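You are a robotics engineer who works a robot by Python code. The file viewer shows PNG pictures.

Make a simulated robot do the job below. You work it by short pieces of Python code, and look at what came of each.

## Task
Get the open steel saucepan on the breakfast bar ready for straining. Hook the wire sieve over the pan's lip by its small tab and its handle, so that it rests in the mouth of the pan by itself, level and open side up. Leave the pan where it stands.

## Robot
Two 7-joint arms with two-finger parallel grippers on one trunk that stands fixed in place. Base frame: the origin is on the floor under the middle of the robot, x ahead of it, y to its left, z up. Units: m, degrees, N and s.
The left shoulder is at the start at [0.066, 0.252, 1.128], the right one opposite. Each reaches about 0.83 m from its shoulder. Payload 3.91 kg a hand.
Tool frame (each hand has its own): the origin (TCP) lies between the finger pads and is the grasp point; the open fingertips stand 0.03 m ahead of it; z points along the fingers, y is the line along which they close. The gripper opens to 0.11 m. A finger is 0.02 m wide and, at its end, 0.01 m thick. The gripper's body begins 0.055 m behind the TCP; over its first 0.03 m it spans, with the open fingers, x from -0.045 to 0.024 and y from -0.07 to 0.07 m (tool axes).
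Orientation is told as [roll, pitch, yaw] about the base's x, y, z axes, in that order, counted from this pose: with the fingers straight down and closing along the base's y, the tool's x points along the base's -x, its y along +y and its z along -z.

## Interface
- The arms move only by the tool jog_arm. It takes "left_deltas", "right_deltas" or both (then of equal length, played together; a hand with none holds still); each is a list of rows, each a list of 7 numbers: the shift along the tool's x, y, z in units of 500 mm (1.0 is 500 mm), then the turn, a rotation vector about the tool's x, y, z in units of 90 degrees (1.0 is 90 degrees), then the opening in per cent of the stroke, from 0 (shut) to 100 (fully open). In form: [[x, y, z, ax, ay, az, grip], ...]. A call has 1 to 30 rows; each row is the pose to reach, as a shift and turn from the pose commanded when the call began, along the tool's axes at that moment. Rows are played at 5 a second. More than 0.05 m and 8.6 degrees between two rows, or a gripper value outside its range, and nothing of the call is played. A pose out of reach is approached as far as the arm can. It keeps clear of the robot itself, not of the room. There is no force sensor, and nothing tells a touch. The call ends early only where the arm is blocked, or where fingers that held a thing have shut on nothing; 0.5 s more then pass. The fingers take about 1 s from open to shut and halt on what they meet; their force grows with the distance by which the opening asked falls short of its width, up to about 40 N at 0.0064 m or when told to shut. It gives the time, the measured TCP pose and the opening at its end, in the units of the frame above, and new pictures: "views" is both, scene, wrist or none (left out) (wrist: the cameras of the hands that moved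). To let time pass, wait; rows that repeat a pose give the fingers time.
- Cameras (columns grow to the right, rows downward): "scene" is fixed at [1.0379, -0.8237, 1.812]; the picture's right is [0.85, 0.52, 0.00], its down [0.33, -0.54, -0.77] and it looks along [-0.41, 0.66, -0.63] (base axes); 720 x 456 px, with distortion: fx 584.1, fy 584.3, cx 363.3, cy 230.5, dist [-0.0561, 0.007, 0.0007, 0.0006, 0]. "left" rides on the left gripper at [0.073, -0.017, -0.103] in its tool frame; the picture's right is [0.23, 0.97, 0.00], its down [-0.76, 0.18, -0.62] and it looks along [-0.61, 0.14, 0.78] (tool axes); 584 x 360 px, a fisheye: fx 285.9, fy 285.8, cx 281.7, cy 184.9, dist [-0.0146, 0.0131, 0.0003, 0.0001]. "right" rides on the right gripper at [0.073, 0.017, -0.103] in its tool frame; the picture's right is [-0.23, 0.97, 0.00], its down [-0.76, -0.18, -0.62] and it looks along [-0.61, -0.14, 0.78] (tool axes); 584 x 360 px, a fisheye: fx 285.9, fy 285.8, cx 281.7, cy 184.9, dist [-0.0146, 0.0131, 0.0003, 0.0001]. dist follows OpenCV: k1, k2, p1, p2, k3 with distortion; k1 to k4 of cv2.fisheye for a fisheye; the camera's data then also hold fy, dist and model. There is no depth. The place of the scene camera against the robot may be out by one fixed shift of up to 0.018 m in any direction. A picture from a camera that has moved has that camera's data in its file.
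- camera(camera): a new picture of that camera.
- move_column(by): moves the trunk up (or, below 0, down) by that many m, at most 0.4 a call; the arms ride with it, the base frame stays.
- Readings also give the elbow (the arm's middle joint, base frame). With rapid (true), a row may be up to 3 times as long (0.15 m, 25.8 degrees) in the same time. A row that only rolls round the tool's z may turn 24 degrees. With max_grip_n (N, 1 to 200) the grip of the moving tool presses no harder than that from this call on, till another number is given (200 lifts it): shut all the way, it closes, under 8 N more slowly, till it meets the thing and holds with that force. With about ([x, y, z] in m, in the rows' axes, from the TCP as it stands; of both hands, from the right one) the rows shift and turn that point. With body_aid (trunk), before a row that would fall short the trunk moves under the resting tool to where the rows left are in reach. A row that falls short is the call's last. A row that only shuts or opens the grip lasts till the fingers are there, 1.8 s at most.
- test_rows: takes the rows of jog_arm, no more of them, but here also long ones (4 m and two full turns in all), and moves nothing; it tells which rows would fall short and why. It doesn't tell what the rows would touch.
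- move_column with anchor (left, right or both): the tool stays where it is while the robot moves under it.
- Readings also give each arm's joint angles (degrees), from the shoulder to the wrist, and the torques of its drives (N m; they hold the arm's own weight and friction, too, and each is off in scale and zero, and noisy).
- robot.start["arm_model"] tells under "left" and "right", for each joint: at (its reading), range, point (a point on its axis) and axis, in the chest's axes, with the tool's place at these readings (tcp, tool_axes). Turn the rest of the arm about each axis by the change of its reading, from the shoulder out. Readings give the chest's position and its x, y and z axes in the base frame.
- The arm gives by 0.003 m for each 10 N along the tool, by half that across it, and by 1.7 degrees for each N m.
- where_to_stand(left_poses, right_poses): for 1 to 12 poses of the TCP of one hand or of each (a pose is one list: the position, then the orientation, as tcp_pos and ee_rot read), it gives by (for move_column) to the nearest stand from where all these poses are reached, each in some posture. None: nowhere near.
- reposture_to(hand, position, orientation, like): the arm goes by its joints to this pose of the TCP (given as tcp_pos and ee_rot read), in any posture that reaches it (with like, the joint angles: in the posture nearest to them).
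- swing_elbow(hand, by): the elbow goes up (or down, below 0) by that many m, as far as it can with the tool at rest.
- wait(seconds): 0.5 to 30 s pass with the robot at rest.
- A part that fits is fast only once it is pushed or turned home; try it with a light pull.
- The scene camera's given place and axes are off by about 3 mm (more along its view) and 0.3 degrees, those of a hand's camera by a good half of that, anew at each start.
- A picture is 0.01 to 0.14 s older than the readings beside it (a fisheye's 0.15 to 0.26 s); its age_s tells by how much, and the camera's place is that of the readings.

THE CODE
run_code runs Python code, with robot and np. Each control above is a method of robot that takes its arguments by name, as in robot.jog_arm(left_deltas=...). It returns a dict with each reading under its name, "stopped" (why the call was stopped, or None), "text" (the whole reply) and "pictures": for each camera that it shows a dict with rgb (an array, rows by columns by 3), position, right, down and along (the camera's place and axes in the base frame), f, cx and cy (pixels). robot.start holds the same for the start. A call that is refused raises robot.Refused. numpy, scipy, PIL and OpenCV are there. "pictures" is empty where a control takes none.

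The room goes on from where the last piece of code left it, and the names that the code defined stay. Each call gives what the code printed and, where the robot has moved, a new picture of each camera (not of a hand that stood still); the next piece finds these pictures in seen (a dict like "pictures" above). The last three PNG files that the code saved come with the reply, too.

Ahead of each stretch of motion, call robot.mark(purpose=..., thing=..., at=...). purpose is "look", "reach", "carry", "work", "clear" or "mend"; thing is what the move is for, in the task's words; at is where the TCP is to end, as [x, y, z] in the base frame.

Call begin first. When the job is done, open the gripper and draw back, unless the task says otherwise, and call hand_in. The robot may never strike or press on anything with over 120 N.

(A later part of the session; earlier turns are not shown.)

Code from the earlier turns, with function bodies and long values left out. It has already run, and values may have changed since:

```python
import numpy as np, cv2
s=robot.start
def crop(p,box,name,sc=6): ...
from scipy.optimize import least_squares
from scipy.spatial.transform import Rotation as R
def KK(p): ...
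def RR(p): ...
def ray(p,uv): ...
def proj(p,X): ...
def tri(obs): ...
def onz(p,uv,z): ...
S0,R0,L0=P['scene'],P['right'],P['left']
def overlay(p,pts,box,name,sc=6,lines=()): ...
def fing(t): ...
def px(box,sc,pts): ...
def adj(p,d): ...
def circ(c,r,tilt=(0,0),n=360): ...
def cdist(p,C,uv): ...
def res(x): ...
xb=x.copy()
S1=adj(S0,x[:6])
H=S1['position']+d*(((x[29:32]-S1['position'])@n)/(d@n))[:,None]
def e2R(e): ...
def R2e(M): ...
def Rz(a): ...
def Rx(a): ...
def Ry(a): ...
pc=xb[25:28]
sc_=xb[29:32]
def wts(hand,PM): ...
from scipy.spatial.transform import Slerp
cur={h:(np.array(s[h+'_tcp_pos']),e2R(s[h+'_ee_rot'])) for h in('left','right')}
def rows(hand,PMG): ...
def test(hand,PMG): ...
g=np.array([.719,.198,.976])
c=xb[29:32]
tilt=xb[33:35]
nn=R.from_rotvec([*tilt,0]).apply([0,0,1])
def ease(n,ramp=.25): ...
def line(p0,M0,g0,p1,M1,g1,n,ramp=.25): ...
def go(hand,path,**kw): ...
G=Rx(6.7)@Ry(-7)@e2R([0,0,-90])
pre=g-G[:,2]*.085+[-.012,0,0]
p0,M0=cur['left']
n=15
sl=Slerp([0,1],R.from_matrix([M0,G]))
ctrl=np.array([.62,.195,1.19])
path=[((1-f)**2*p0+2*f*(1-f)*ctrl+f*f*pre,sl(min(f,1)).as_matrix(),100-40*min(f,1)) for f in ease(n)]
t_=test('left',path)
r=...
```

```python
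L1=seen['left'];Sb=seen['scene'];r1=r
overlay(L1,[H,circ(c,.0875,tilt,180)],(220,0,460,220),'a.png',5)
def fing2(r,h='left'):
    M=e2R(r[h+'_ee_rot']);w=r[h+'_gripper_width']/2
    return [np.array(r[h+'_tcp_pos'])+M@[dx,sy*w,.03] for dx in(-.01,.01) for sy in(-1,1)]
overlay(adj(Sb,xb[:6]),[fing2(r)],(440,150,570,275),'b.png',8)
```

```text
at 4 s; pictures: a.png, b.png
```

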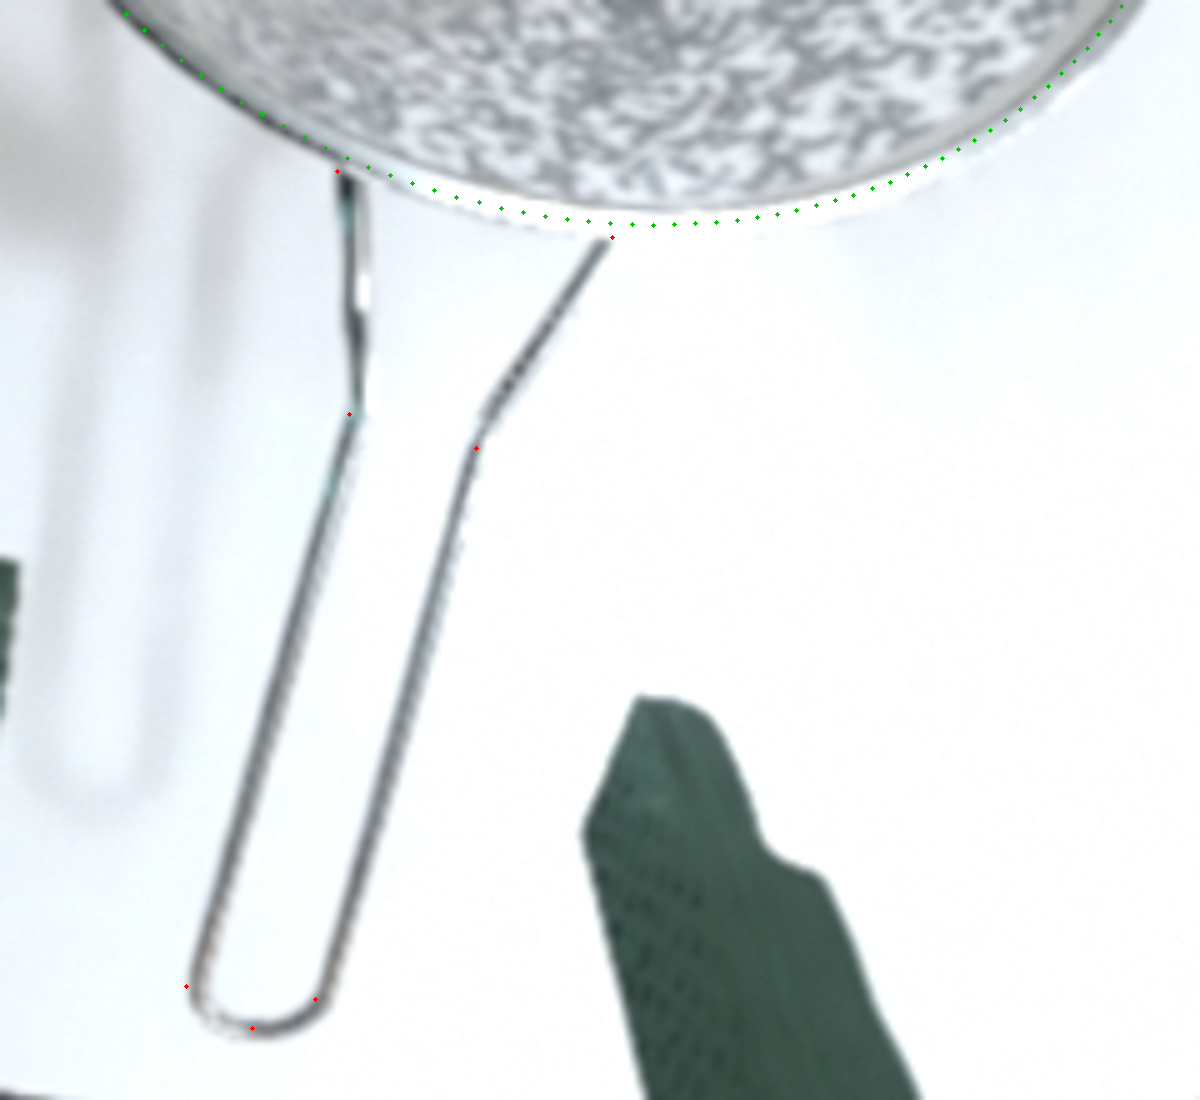

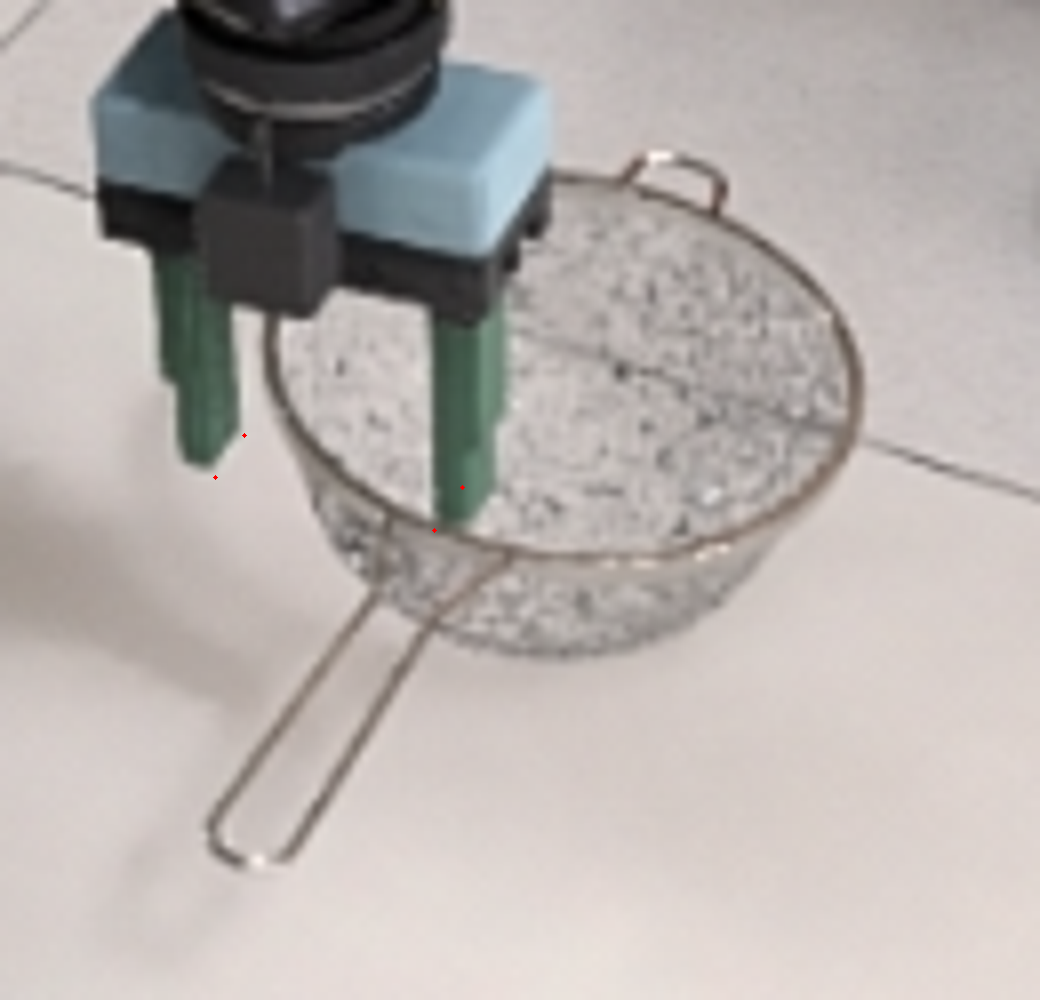

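```python
g=np.array([.7198,.199,.976]);t=g-G[:,2]*.006
p0,M0=cur['left']
path=line(p0,M0,60,t,G,45,7,.35)+[(t,G,0)]
t_=test('left',path);print(t_)
if 'every row' in t_:
    robot.mark(purpose='reach',thing='handle of the wire sieve',at=[float(v) for v in t])
    r=go('left',path,max_grip_n=40)
```

```text
every row is in reach
clock: 6.0
left_tcp_pos: [0.7206, 0.1976, 0.9796]
left_ee_rot: [7.1, 6.5, -89.9]
left_gripper_width: 0.0001
left_joint angles: [122.5, 5.6, -96.6, 26.2, 89.1, -87.3, -69.8]
left_joint torques: [24.26, 1.35, 3.52, -1.75, -0.25, 0.08, -0.04]
left_elbow: [0.398, 0.255, 1.1557]
right_tcp_pos: [0.3593, -0.0689, 1.3002]
right_ee_rot: [0.1, 0.0, 0.0]
right_gripper_width: 0.11
right_joint angles: [157.5, 19.2, -74.6, 88.3, -49.0, 115.2, -96.0]
right_joint torques: [8.43, 2.14, 4.31, -5.47, 0.03, 0.03, -0.13]
right_elbow: [0.3101, -0.3364, 1.3441]
left joints allow a turn about the tool's z of: [100.0, -240.0]
trunk travel left (down, up): [-0.392, 0.122]
chest position: [0.0475, 0.0003, 1.1382]
chest axes: [[0.8869, 0.0, -0.4619], [0.0, 1.0, 0.0001], [0.4619, -0.0001, 0.8869]]
aim [0.7191 0.1983 0.9819] [  7.    6.7 -90. ]
at 6 s; pictures: scene, left
```

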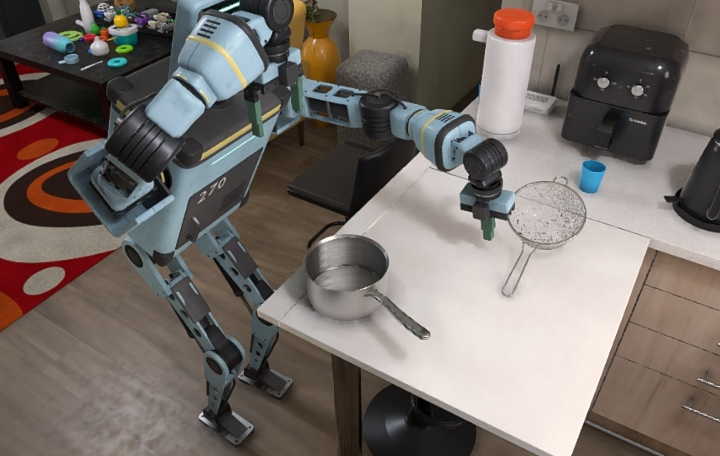

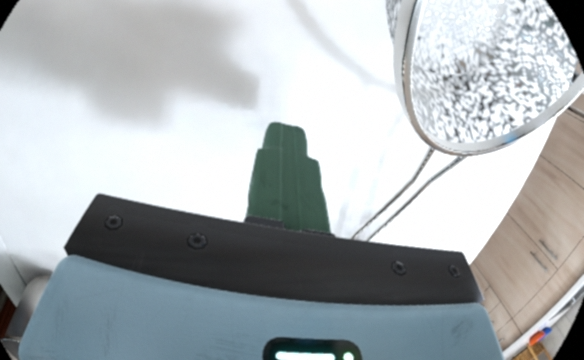

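```python
A=dict(seen);r2=r
q=robot.camera(camera='scene');S2=adj(q['pictures']['scene'],xb[:6]);print(q['text'][:200])
q=robot.camera(camera='left');L2=q['pictures']['left']
q=robot.camera(camera='right');R2=q['pictures']['right']
crop(A['scene'],(450,160,610,310),'a.png',6)
crop(S2,(450,160,610,310),'b.png',6)
crop(L2,(0,0,584,360),'c.png',2)
```

```text
taken
at 9 s; pictures: a.png, b.png, c.png
```

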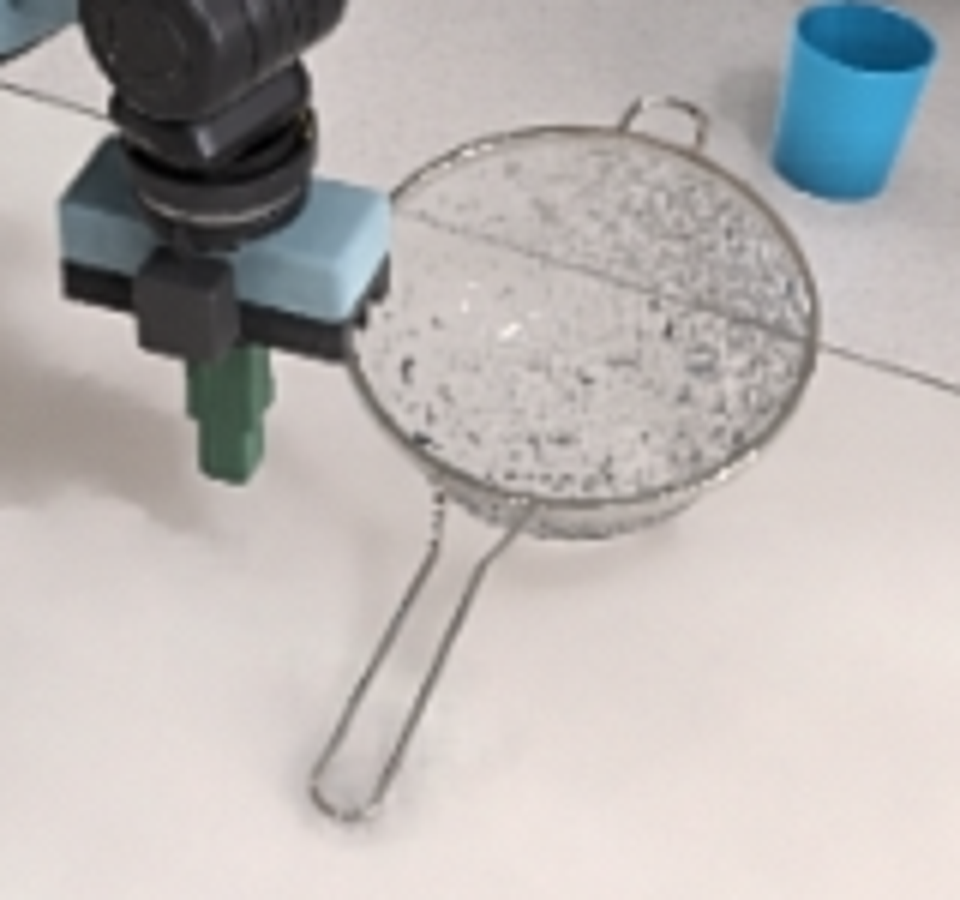

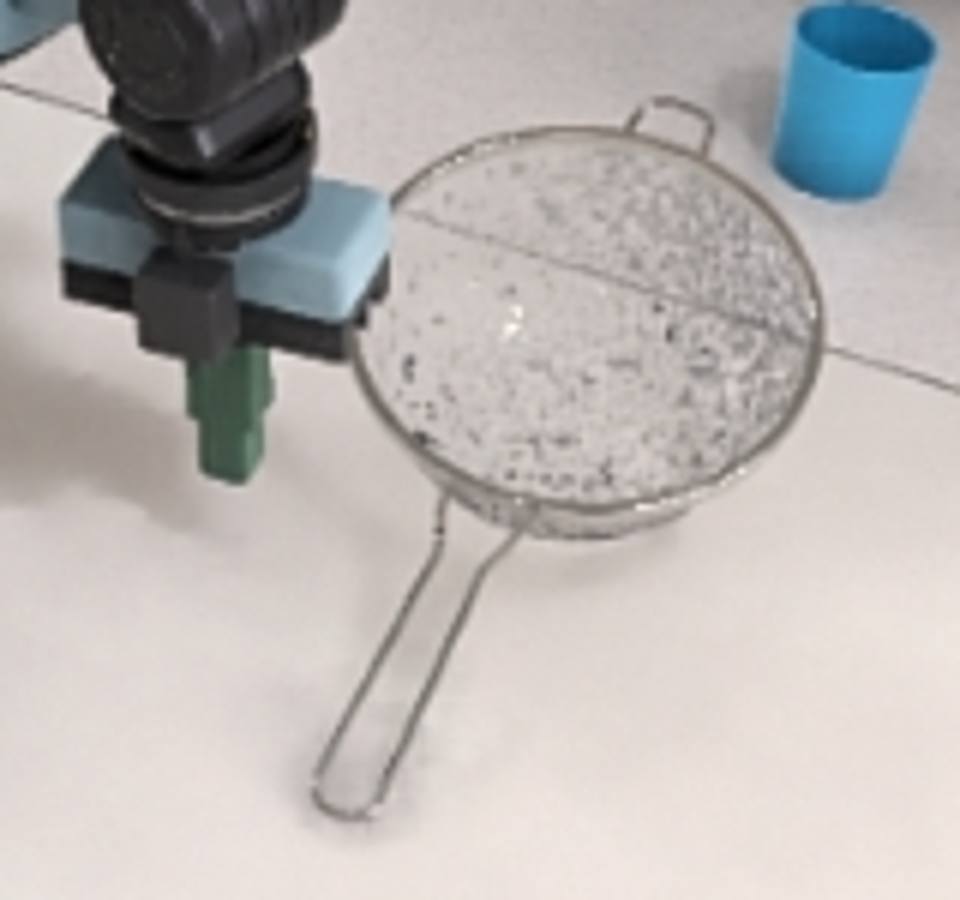

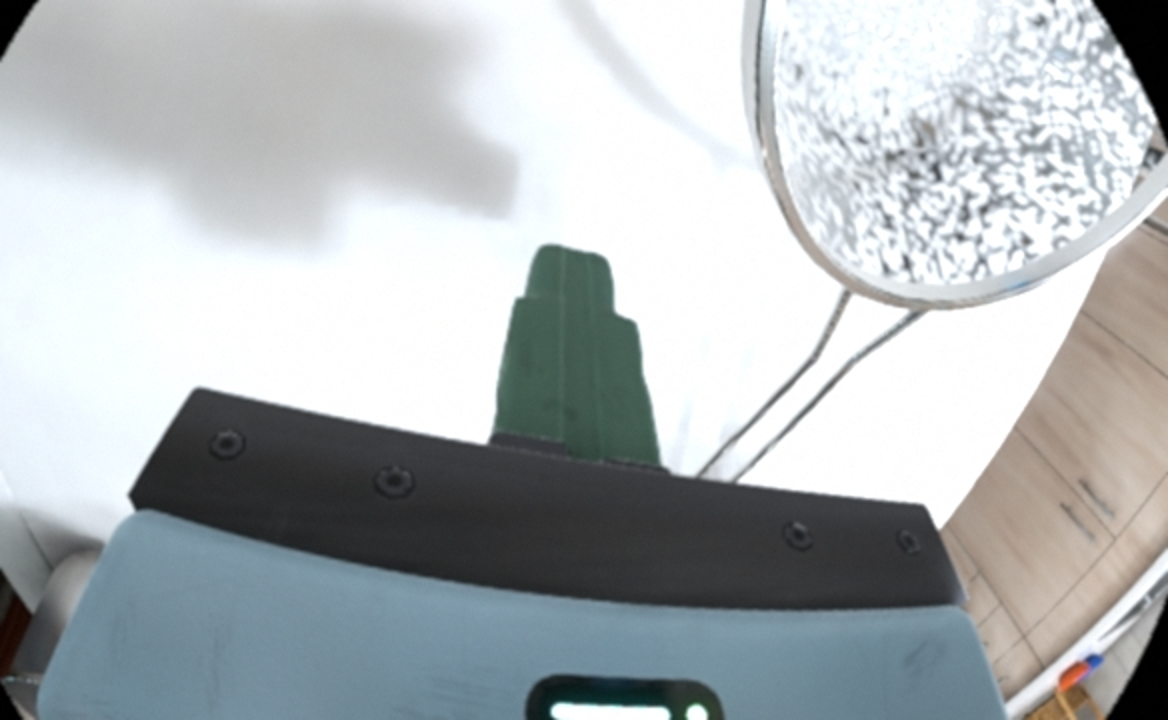

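```python
print(r2['stopped'])
def snap():
    o={}
    for k in('scene','left','right'):
        o[k]=robot.camera(camera=k)['pictures'][k]
    o['scene']=adj(o['scene'],xb[:6]);return o
Q=snap()
print(np.abs(Q['left']['rgb'].astype(int)-L2['rgb']).mean(), np.abs(Q['left']['rgb'].astype(int)-L2['rgb'])[:150,380:540].mean())
crop(Q['scene'],(450,160,610,310),'a.png',6)
crop(Q['left'],(334,0,584,250),'b.png',4)
crop(Q['right'],(400,120,584,280),'c.png',5)
```

```text
None
18.279957825976663 24.19136111111111
at 9 s; pictures: a.png, b.png, c.png
```

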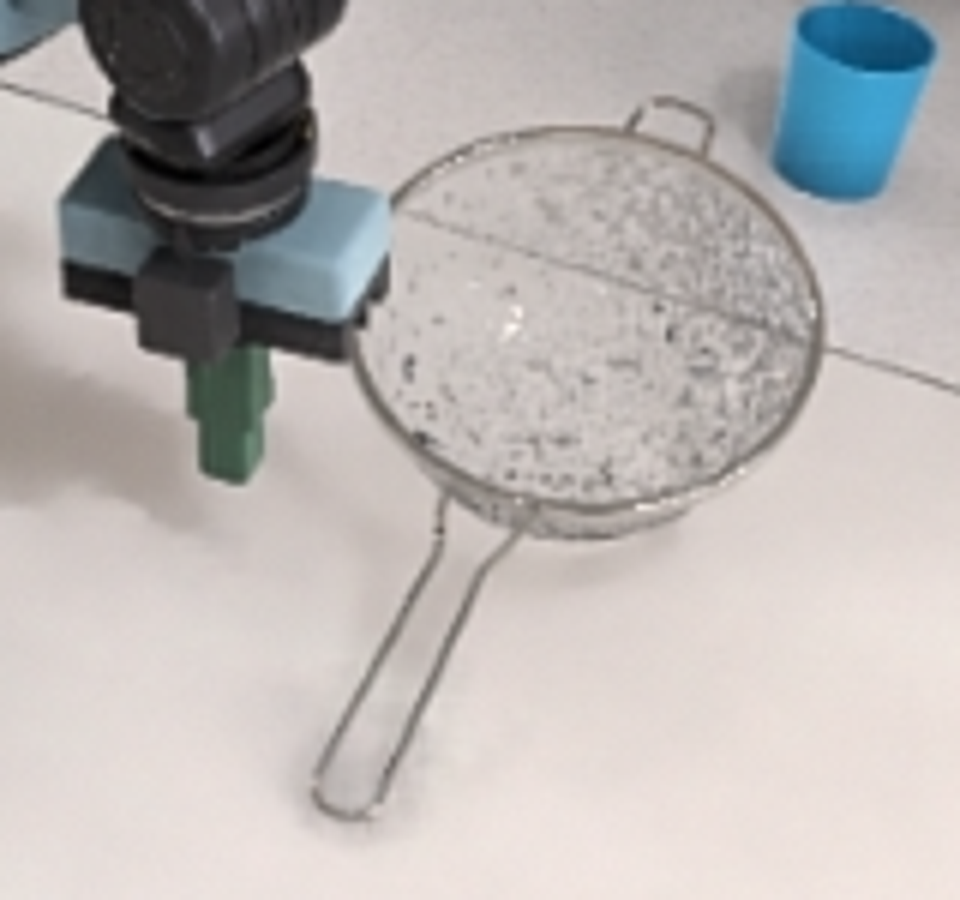

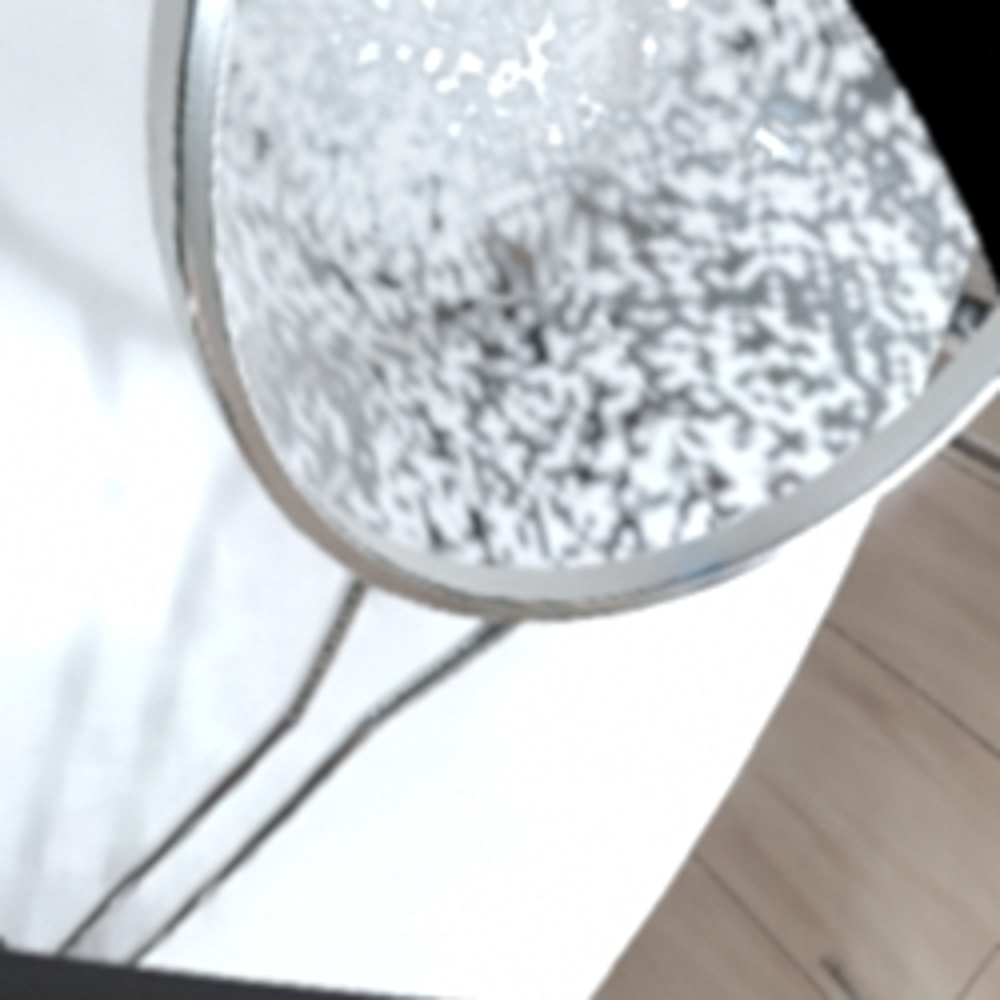

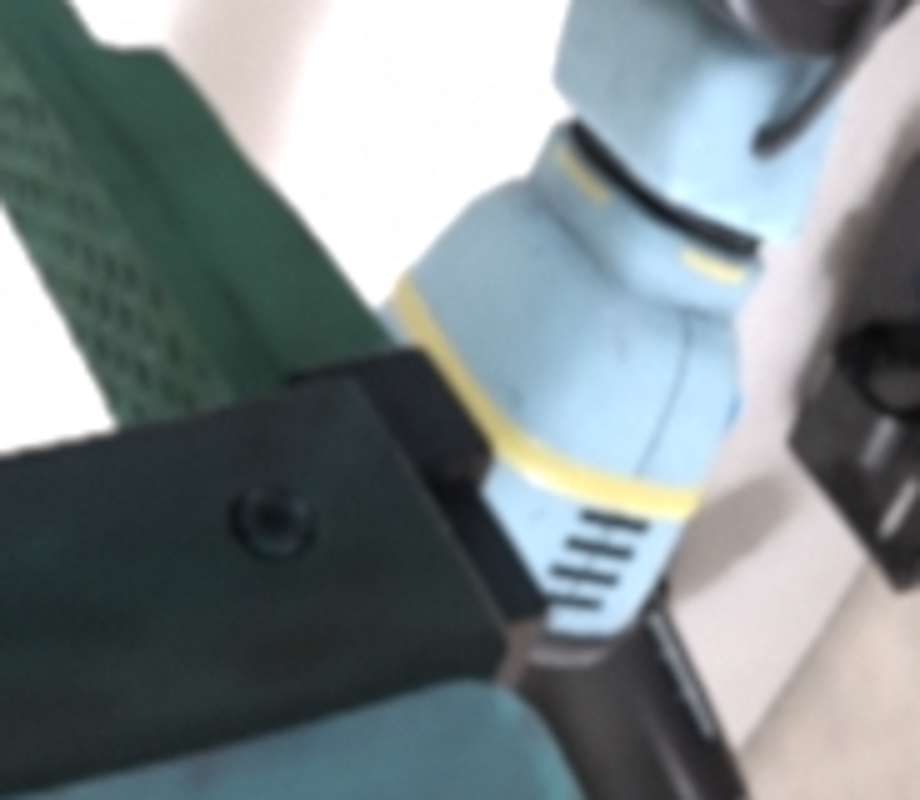

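```python
def poly(P,step=.001):
    P=np.array(P,float);out=[]
    for a,b in zip(P[:-1],P[1:]):
        n=max(1,int(np.linalg.norm(b-a)/step));out+=[a+(b-a)*k/n for k in range(n)]
    return np.array(out+[P[-1]])
RING=circ([0,0,0],.0877)
HAND=poly([(-.019,-.0855,0),(-.0094,-.119,0),(-.0115,-.224,0),(-.008,-.231,0),(0,-.234,0),(.008,-.231,0),(.0115,-.224,0),(.0094,-.119,0),(.019,-.0855,0)])
TAB=poly([(-.0155,.086,0),(-.0125,.104,0),(-.008,.107,0),(.008,.107,0),(.0125,.104,0),(.0155,.086,0)])
def SM(v): return Rz(v[5])@Rx(v[3])@Ry(v[4])
def SX(v,P): return v[:3]+np.array(P)@SM(v).T
def fit(obs,v0):
    def f(v): return np.concatenate([cdist(p,SX(v,M),uv)/sg for p,M,uv,sg in obs])
    o=least_squares(f,v0,x_scale=[.01]*3+[5]*3);print('fit',o.x,'sd',np.sqrt(np.diag(np.linalg.inv(o.jac.T@o.jac))),'rms',np.sqrt(np.mean(o.fun**2)));return o.x
obs=[(Q['scene'],RING,px((450,160),6,[(395,208),(460,158),(560,130),(630,135),(710,160),(780,215),(815,290),(818,350),(790,425),(730,475),(640,505),(540,503),(445,475),(385,410),(357,350)]),.5),
(Q['scene'],HAND,px((450,160),6,[(441,520),(400,620),(350,715),(320,780),(345,816),(388,785),(425,700),(470,600),(505,552)]),.5),
(Q['scene'],TAB,px((450,160),6,[(635,118),(680,103),(710,135)]),.7),
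(Q['left'],RING,px((334,0),4,[(180,20),(178,150),(195,300),(240,430),(310,525),(400,582),(520,607),(640,600),(780,555),(900,475),(985,400)]),2),
(Q['left'],HAND,px((334,0),4,[(345,615),(312,680),(240,775),(150,862),(80,933),(150,945),(230,865),(320,772),(420,690),(490,633)]),1)]
v2=fit(obs,np.array([.81,.33,.99,20,0,0]))
print(SX(v2,[(0,-.234,0),(0,-.135,0),(-.0877,0,0),(0,.107,0)]))
overlay(Q['scene'],[SX(v2,RING[::4]),SX(v2,HAND[::4]),SX(v2,TAB[::3])],(450,160,610,310),'a.png',6)
overlay(Q['left'],[SX(v2,RING[::2]),SX(v2,HAND[::3])],(334,0,584,250),'b.png',4)
print('cup',onz(S1,[(589,189)],.909),'flask',onz(S1,[(499,128)],.909))
```

```text
fit [ 0.8195  0.303   0.9997 21.3887  1.1825 -0.6528] sd [0.0003 0.0005 0.0004 0.2186 0.4531 0.1562] rms 0.7612822323836433
[[0.817  0.0852 0.9144]
 [0.8181 0.1773 0.9505]
 [0.7318 0.3034 1.0014]
 [0.8207 0.4027 1.0387]]
cup [[0.8626 0.5937 0.909 ]] flask [[0.5292 0.7813 0.909 ]]
at 9 s; pictures: a.png, b.png
```

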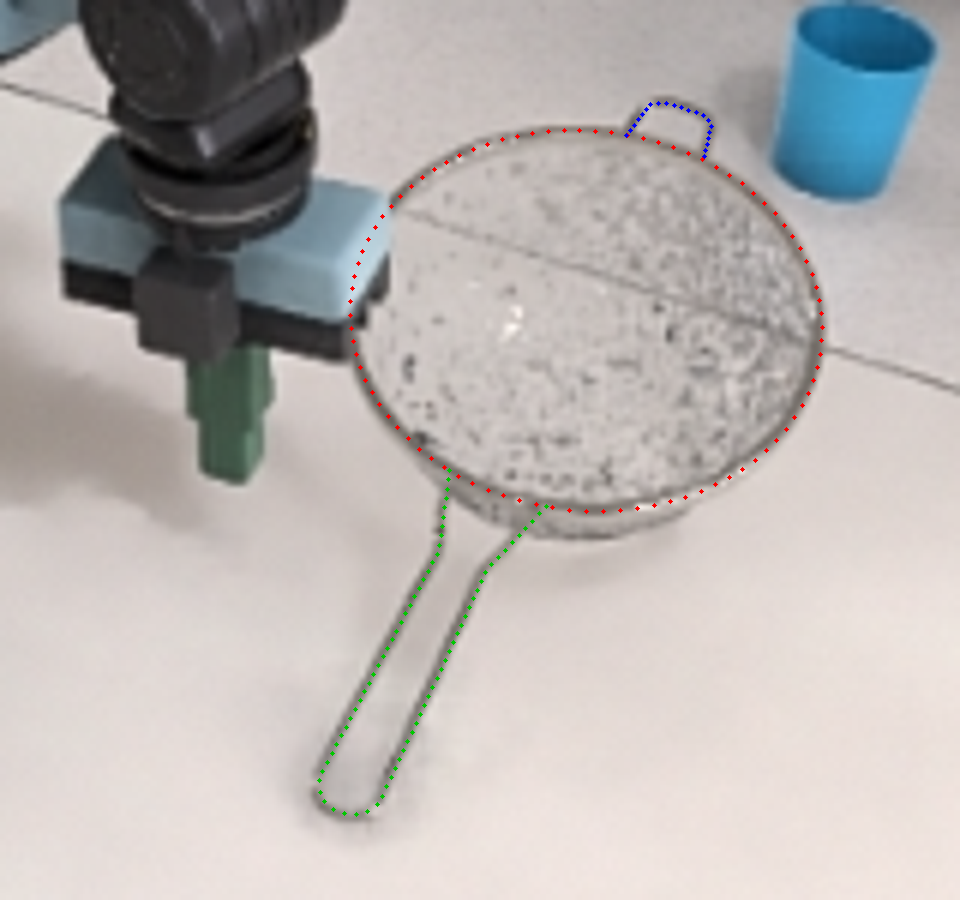

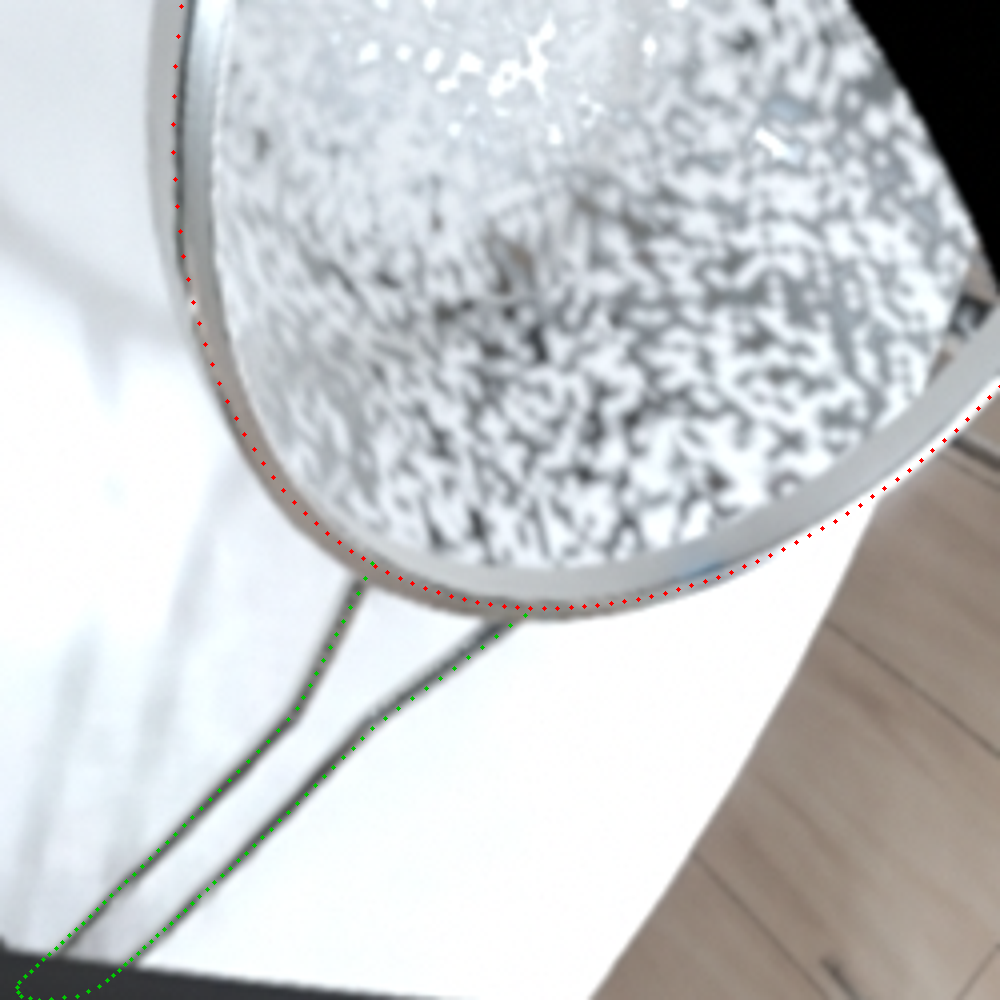

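```python
from scipy.spatial import cKDTree
prof=[(0,.0877),(.01,.0845),(.02,.081),(.03,.078),(.045,.072),(.055,.066),(.065,.058),(.075,.043),(.081,.02)]
BOWL=np.concatenate([circ([0,0,-d],r_,n=120) for d,r_ in prof]);SIEVE=np.r_[RING,HAND,TAB,BOWL]
def fingpts(p,M,gr):
    w=gr/100*.055
    return np.array(p)+np.array([[dx,sy*(w+dy),dz] for dx in(-.01,0,.01) for sy in(-1,1) for dy in(0,.01) for dz in np.linspace(-.05,.03,9)])@M.T
Gs=Ry(-17)@e2R([0,0,-90]);ts=np.array([-.0868,0,0])-Gs[:,2]*.016
G2=SM(v2)@Gs;t2=SX(v2,ts);print(t2,R2e(G2))
p0,M0=cur['left'];sl=Slerp([0,1],R.from_matrix([M0,G2]))
def bez(P,f):
    P=[np.array(a,float) for a in P]
    while len(P)>1:P=[a*(1-f)+b*f for a,b in zip(P[:-1],P[1:])]
    return P[0]
CP=[p0,p0+[-.015,.01,.07],t2-G2[:,2]*.075,t2]
path=[(bez(CP,f),sl(min(1,f*1.3)).as_matrix(),38*min(1,f*1.6)) for f in ease(12,.3)]
kd=cKDTree(SX(v2,SIEVE))
print([round(kd.query(fingpts(*a))[0].min(),3) for a in path]);print(test('left',path))
for rot in(-30,-45,-55,-65,-75,-90):
    D=Rz(rot);e=pc+[0,0,.012]+D@ts
    pp=[(t2,G2,30),(t2+[-.03,0,.07],Gs,0)]
    for f in np.linspace(0,1,7)[1:]: pp.append((pp[1][0]*(1-f)+f*(e+[0,0,.105]),Rz(rot*f)@Gs,0))
    pp.append((e,D@Gs,0));print(rot,e,test('left',pp)[:230])
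print('pan handle',tri([(S1,px((285,220),7,[(690,555)])[0]),(adj(R0,xb[6:12]),px((185,55),5,[(487,700)])[0])]),onz(S1,[(426,335)],1.02))
```

```text
[0.7283 0.2978 1.0157] [ 15.8175  21.3887 -90.6528]
[np.float64(0.044), np.float64(0.04), np.float64(0.035), np.float64(0.035), np.float64(0.04), np.float64(0.042), np.float64(0.041), np.float64(0.035), np.float64(0.025), np.float64(0.02), np.float64(0.02), np.float64(0.02)]
every row is in reach
-30 [ 0.4405 -0.0394  1.0302] left hand would fall short: row 8, 9 (row 8: the arm would meet the other arm; short by 0.033 m and 2.0 degrees; another posture of the arm reaches the last pose; with body_aid the robot looks for a place from which the rows are i
-45 [ 0.4551 -0.0205  1.0302] every row is in reach
-55 [ 0.4673 -0.0103  1.0302] every row is in reach
-65 [ 0.4811 -0.0023  1.0302] every row is in reach
-75 [0.4961 0.0032 1.0302] every row is in reach
-90 [0.5197 0.0063 1.0302] every row is in reach
pan handle (array([ 0.6337, -0.1298,  0.9899]), [array([-0.6,  0.3]), array([0.6, 0.4])]) [[ 0.7573 -0.1912  1.02  ]]
at 9 s; pictures: scene
```

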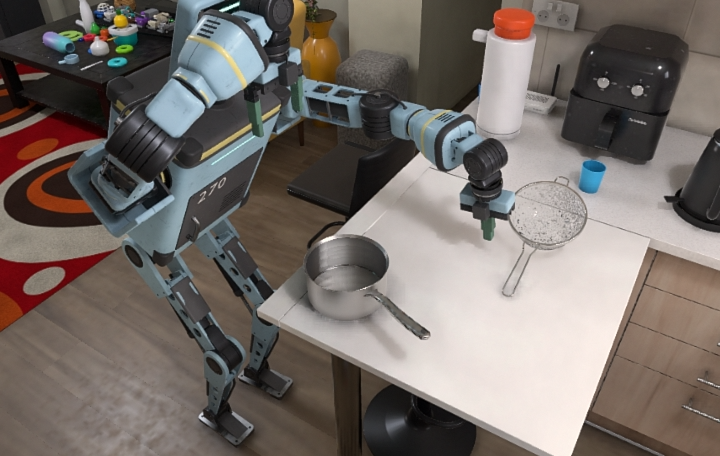

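```python
robot.mark(purpose='mend',thing='near rim of the wire sieve',at=[float(v) for v in t2])
r=go('left',path)
```

```text
clock: 11.4
left_tcp_pos: [0.7287, 0.2984, 1.0155]
left_ee_rot: [15.8, 21.1, -90.5]
left_gripper_width: 0.0413
left_joint angles: [128.0, 19.1, -104.3, 45.0, 79.0, -83.4, -67.3]
left_joint torques: [23.23, 1.67, 5.15, -2.3, -0.64, 0.22, 0.07]
left_elbow: [0.3839, 0.3354, 1.1784]
right_tcp_pos: [0.3592, -0.0688, 1.3003]
right_ee_rot: [0.1, 0.0, 0.0]
right_gripper_width: 0.11
right_joint angles: [157.5, 19.2, -74.5, 88.3, -49.0, 115.2, -96.0]
right_joint torques: [8.66, 1.9, 4.23, -4.93, 0.03, 0.07, -0.07]
right_elbow: [0.3101, -0.3364, 1.3441]
left joints allow a turn about the tool's z of: [100.0, -240.0]
trunk travel left (down, up): [-0.392, 0.122]
chest position: [0.0474, 0.0004, 1.1383]
chest axes: [[0.887, 0.0, -0.4618], [0.0, 1.0, 0.0], [0.4618, 0.0, 0.887]]
aim [0.7283 0.2978 1.0157] [ 15.8175  21.3887 -90.6528]
at 11 s; pictures: scene, left
```

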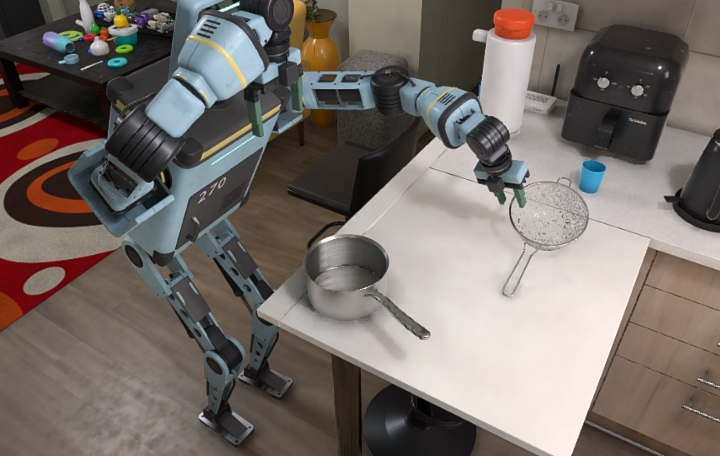

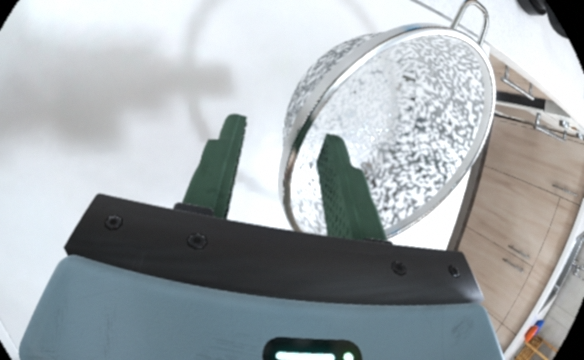

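```python
r3=r;A3=dict(seen);Q3=snap()
def show(Q,v,bs,bl=(184,0,584,260),extra=()):
    overlay(Q['scene'],[SX(v,RING[::4]),SX(v,HAND[::4]),SX(v,TAB[::3]),*extra],bs,'a.png',6)
    overlay(Q['left'],[SX(v,RING[::2]),SX(v,HAND[::3]),SX(v,TAB[::3]),*extra],bl,'b.png',3)
show(Q3,v2,(450,160,610,310),extra=[fing2(r3)])
overlay(A3['left'],[SX(v2,RING[::2]),SX(v2,HAND[::3]),SX(v2,TAB[::3])],(184,0,584,260),'c.png',3)
```

```text
at 11 s; pictures: a.png, b.png, c.png
```

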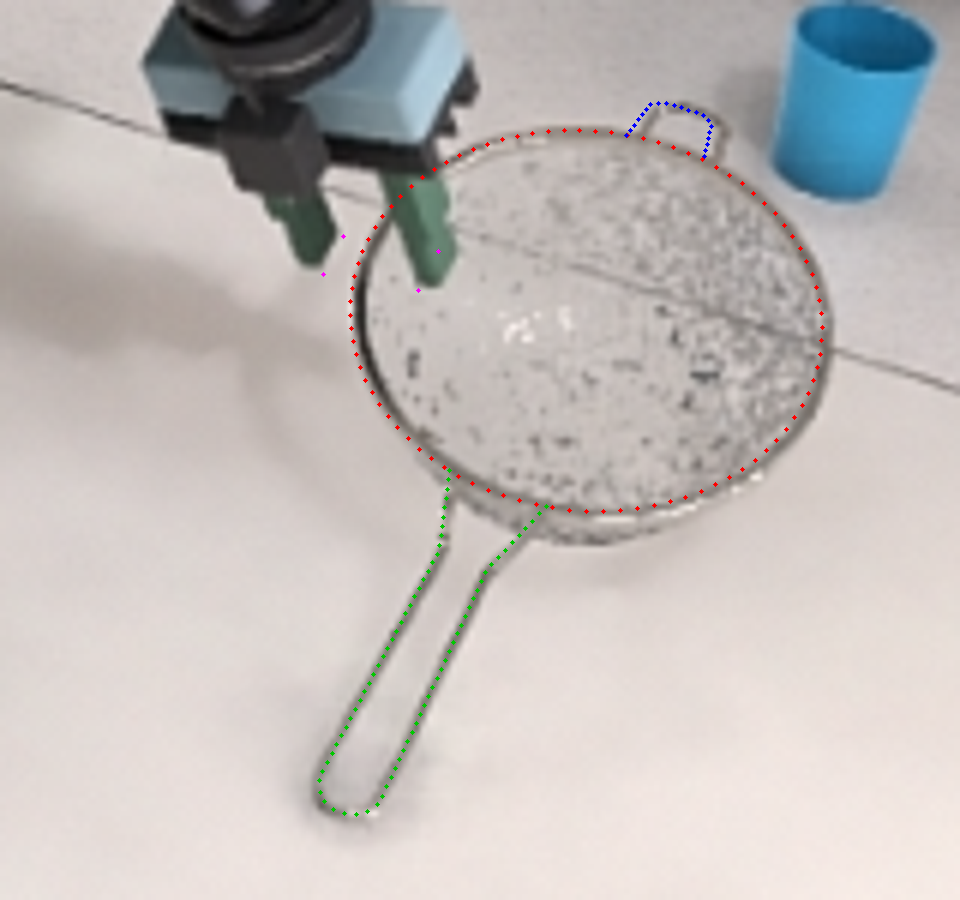

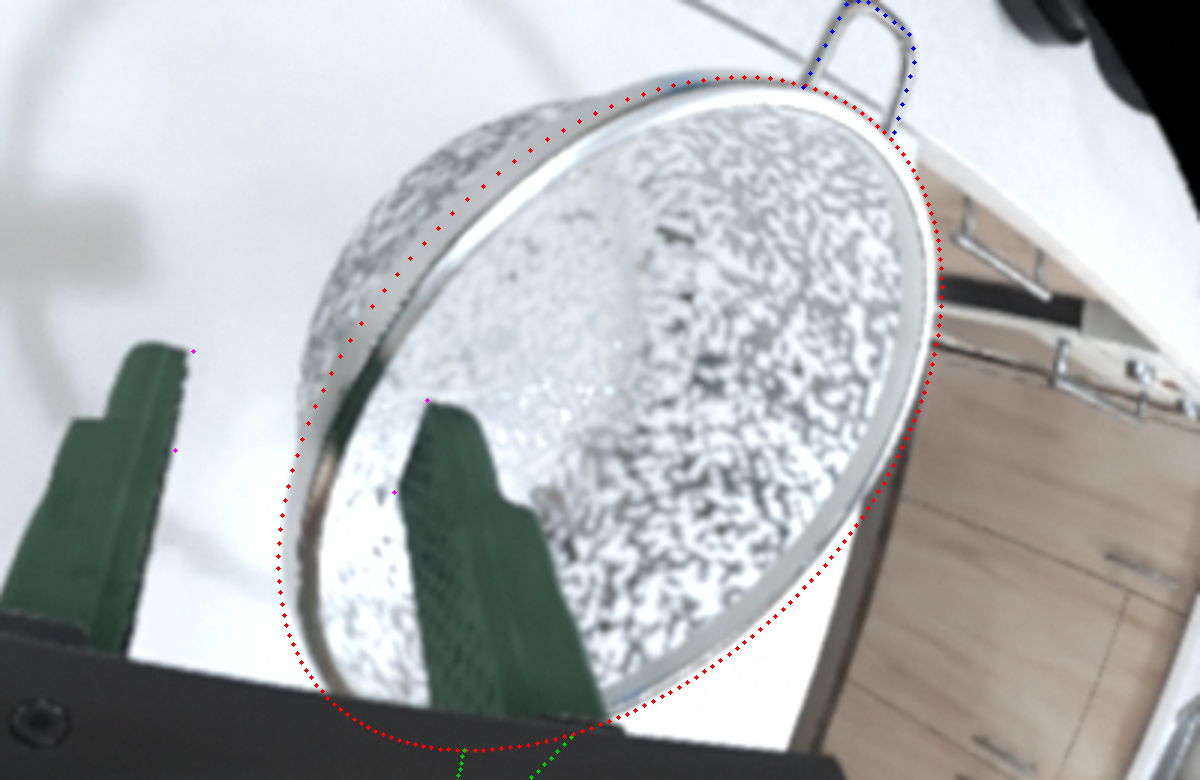

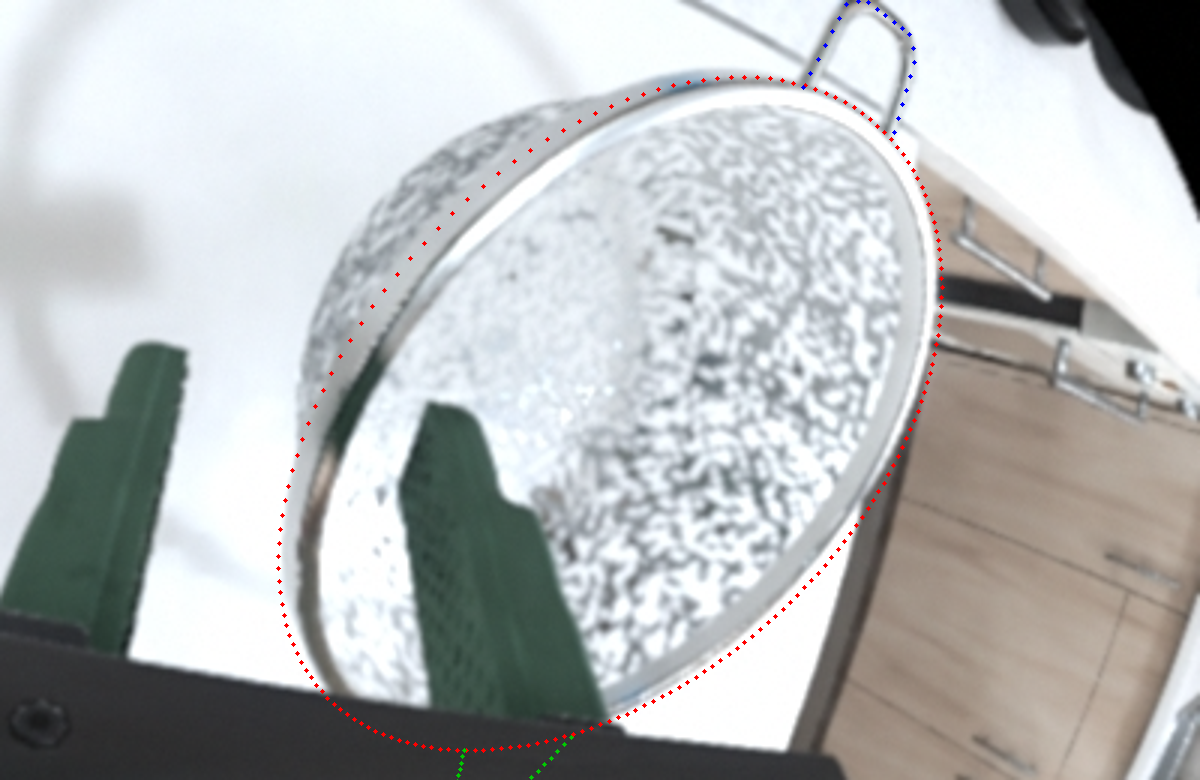

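```python
obs=[(Q3['scene'],RING,px((450,160),6,[(375,240),(470,153),(560,130),(640,137),(718,165),(785,218),(822,290),(828,350),(800,430),(740,482),(640,514),(540,508),(450,475),(392,410),(362,340)]),.5),
(Q3['scene'],HAND,px((450,160),6,[(447,520),(405,620),(353,715),(321,780),(345,817),(389,785),(428,700),(474,600),(510,555)]),.5),
(Q3['scene'],TAB,px((450,160),6,[(650,118),(692,106),(724,138)]),.7),
(Q3['left'],RING,px((184,0),3,[(325,670),(308,560),(332,445),(385,342),(460,240),(560,150),(680,88),(770,80),(860,115),(920,190),(935,290),(912,420),(850,520),(760,620),(660,690)]),1.5),
(Q3['left'],TAB,px((184,0),3,[(825,52),(885,22),(900,90)]),1)]
v3=fit(obs,v2)
pm=np.array(r3['left_tcp_pos']);Mm=e2R(r3['left_ee_rot'])
Xt=(SX(v3,RING)-pm)@Mm;i=np.argmin(np.linalg.norm(Xt,axis=1));print(Xt[[i-7,i,i+7]])
overlay(Q3['left'],[SX(v3,circ([0,0,-d],r_,n=120)) for d,r_ in prof],(184,0,584,260),'b.png',3)
```

```text
fit [ 0.8228  0.3038  0.9986 20.6817  3.9716 -1.3097] sd [0.0003 0.0003 0.0004 0.2474 0.3213 0.1647] rms 0.9772320138747889
[[ 0.0101  0.0035  0.0139]
 [-0.0006  0.0029  0.0137]
 [-0.0113  0.0036  0.0138]]
at 11 s; pictures: b.png
```

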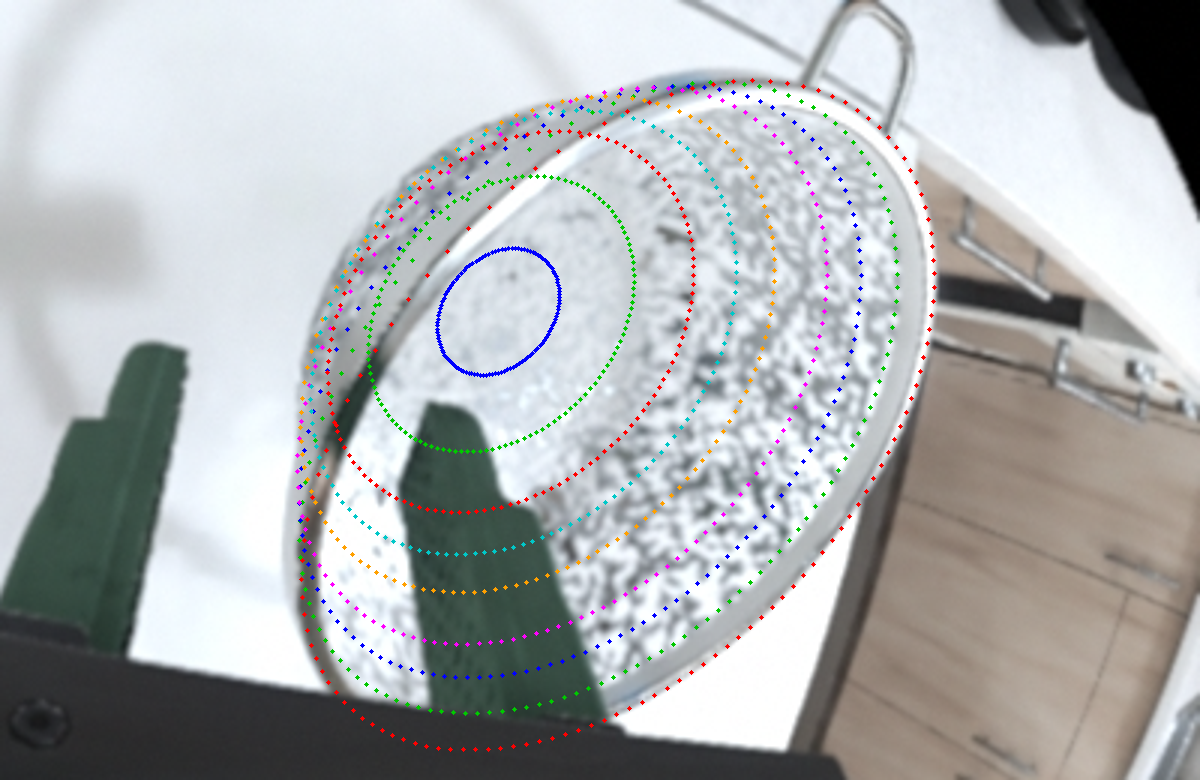

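```python
t3=t2+G2[:,1]*.002
robot.mark(purpose='reach',thing='rim of the wire sieve',at=[float(v) for v in t3])
r=go('left',[(t2+G2[:,1]*.001,G2,24),(t3,G2,12),(t3,G2,0)],max_grip_n=30)
```

```text
clock: 13.6
left_tcp_pos: [0.7306, 0.2965, 1.0132]
left_ee_rot: [15.7, 21.5, -90.6]
left_gripper_width: 0.0025
left_joint angles: [127.7, 18.6, -104.4, 44.2, 78.8, -83.3, -67.5]
left_joint torques: [24.36, 1.12, 5.3, -2.32, -0.81, 0.3, 0.11]
left_elbow: [0.3869, 0.331, 1.1804]
right_tcp_pos: [0.3594, -0.0688, 1.3003]
right_ee_rot: [0.1, 0.0, 0.0]
right_gripper_width: 0.11
right_joint angles: [157.5, 19.2, -74.5, 88.3, -49.0, 115.2, -96.0]
right_joint torques: [8.48, 1.68, 3.98, -4.99, 0.02, 0.02, -0.1]
right_elbow: [0.3101, -0.3364, 1.3441]
left joints allow a turn about the tool's z of: [100.0, -240.0]
trunk travel left (down, up): [-0.392, 0.122]
chest position: [0.0476, 0.0004, 1.1382]
chest axes: [[0.8869, 0.0, -0.462], [0.0, 1.0, 0.0], [0.462, 0.0, 0.8869]]
aim [0.7302 0.2976 1.0162] [ 15.8175  21.3887 -90.6528]
at 14 s; pictures: scene, left
```

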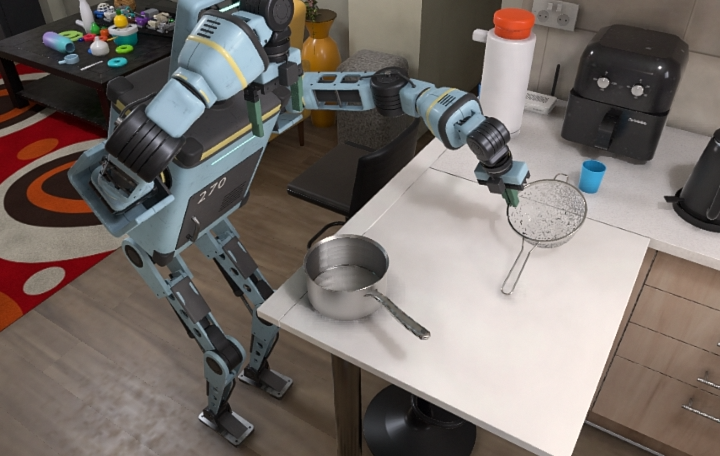

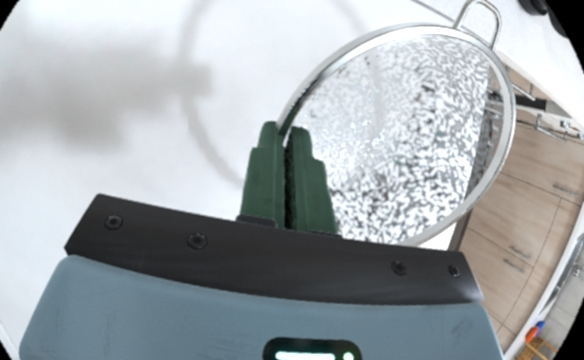

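```python
r4=r;Q4=snap()
crop(Q4['scene'],(450,160,610,310),'a.png',6);crop(Q4['left'],(184,0,584,260),'b.png',3)
```

```text
at 14 s; pictures: a.png, b.png
```

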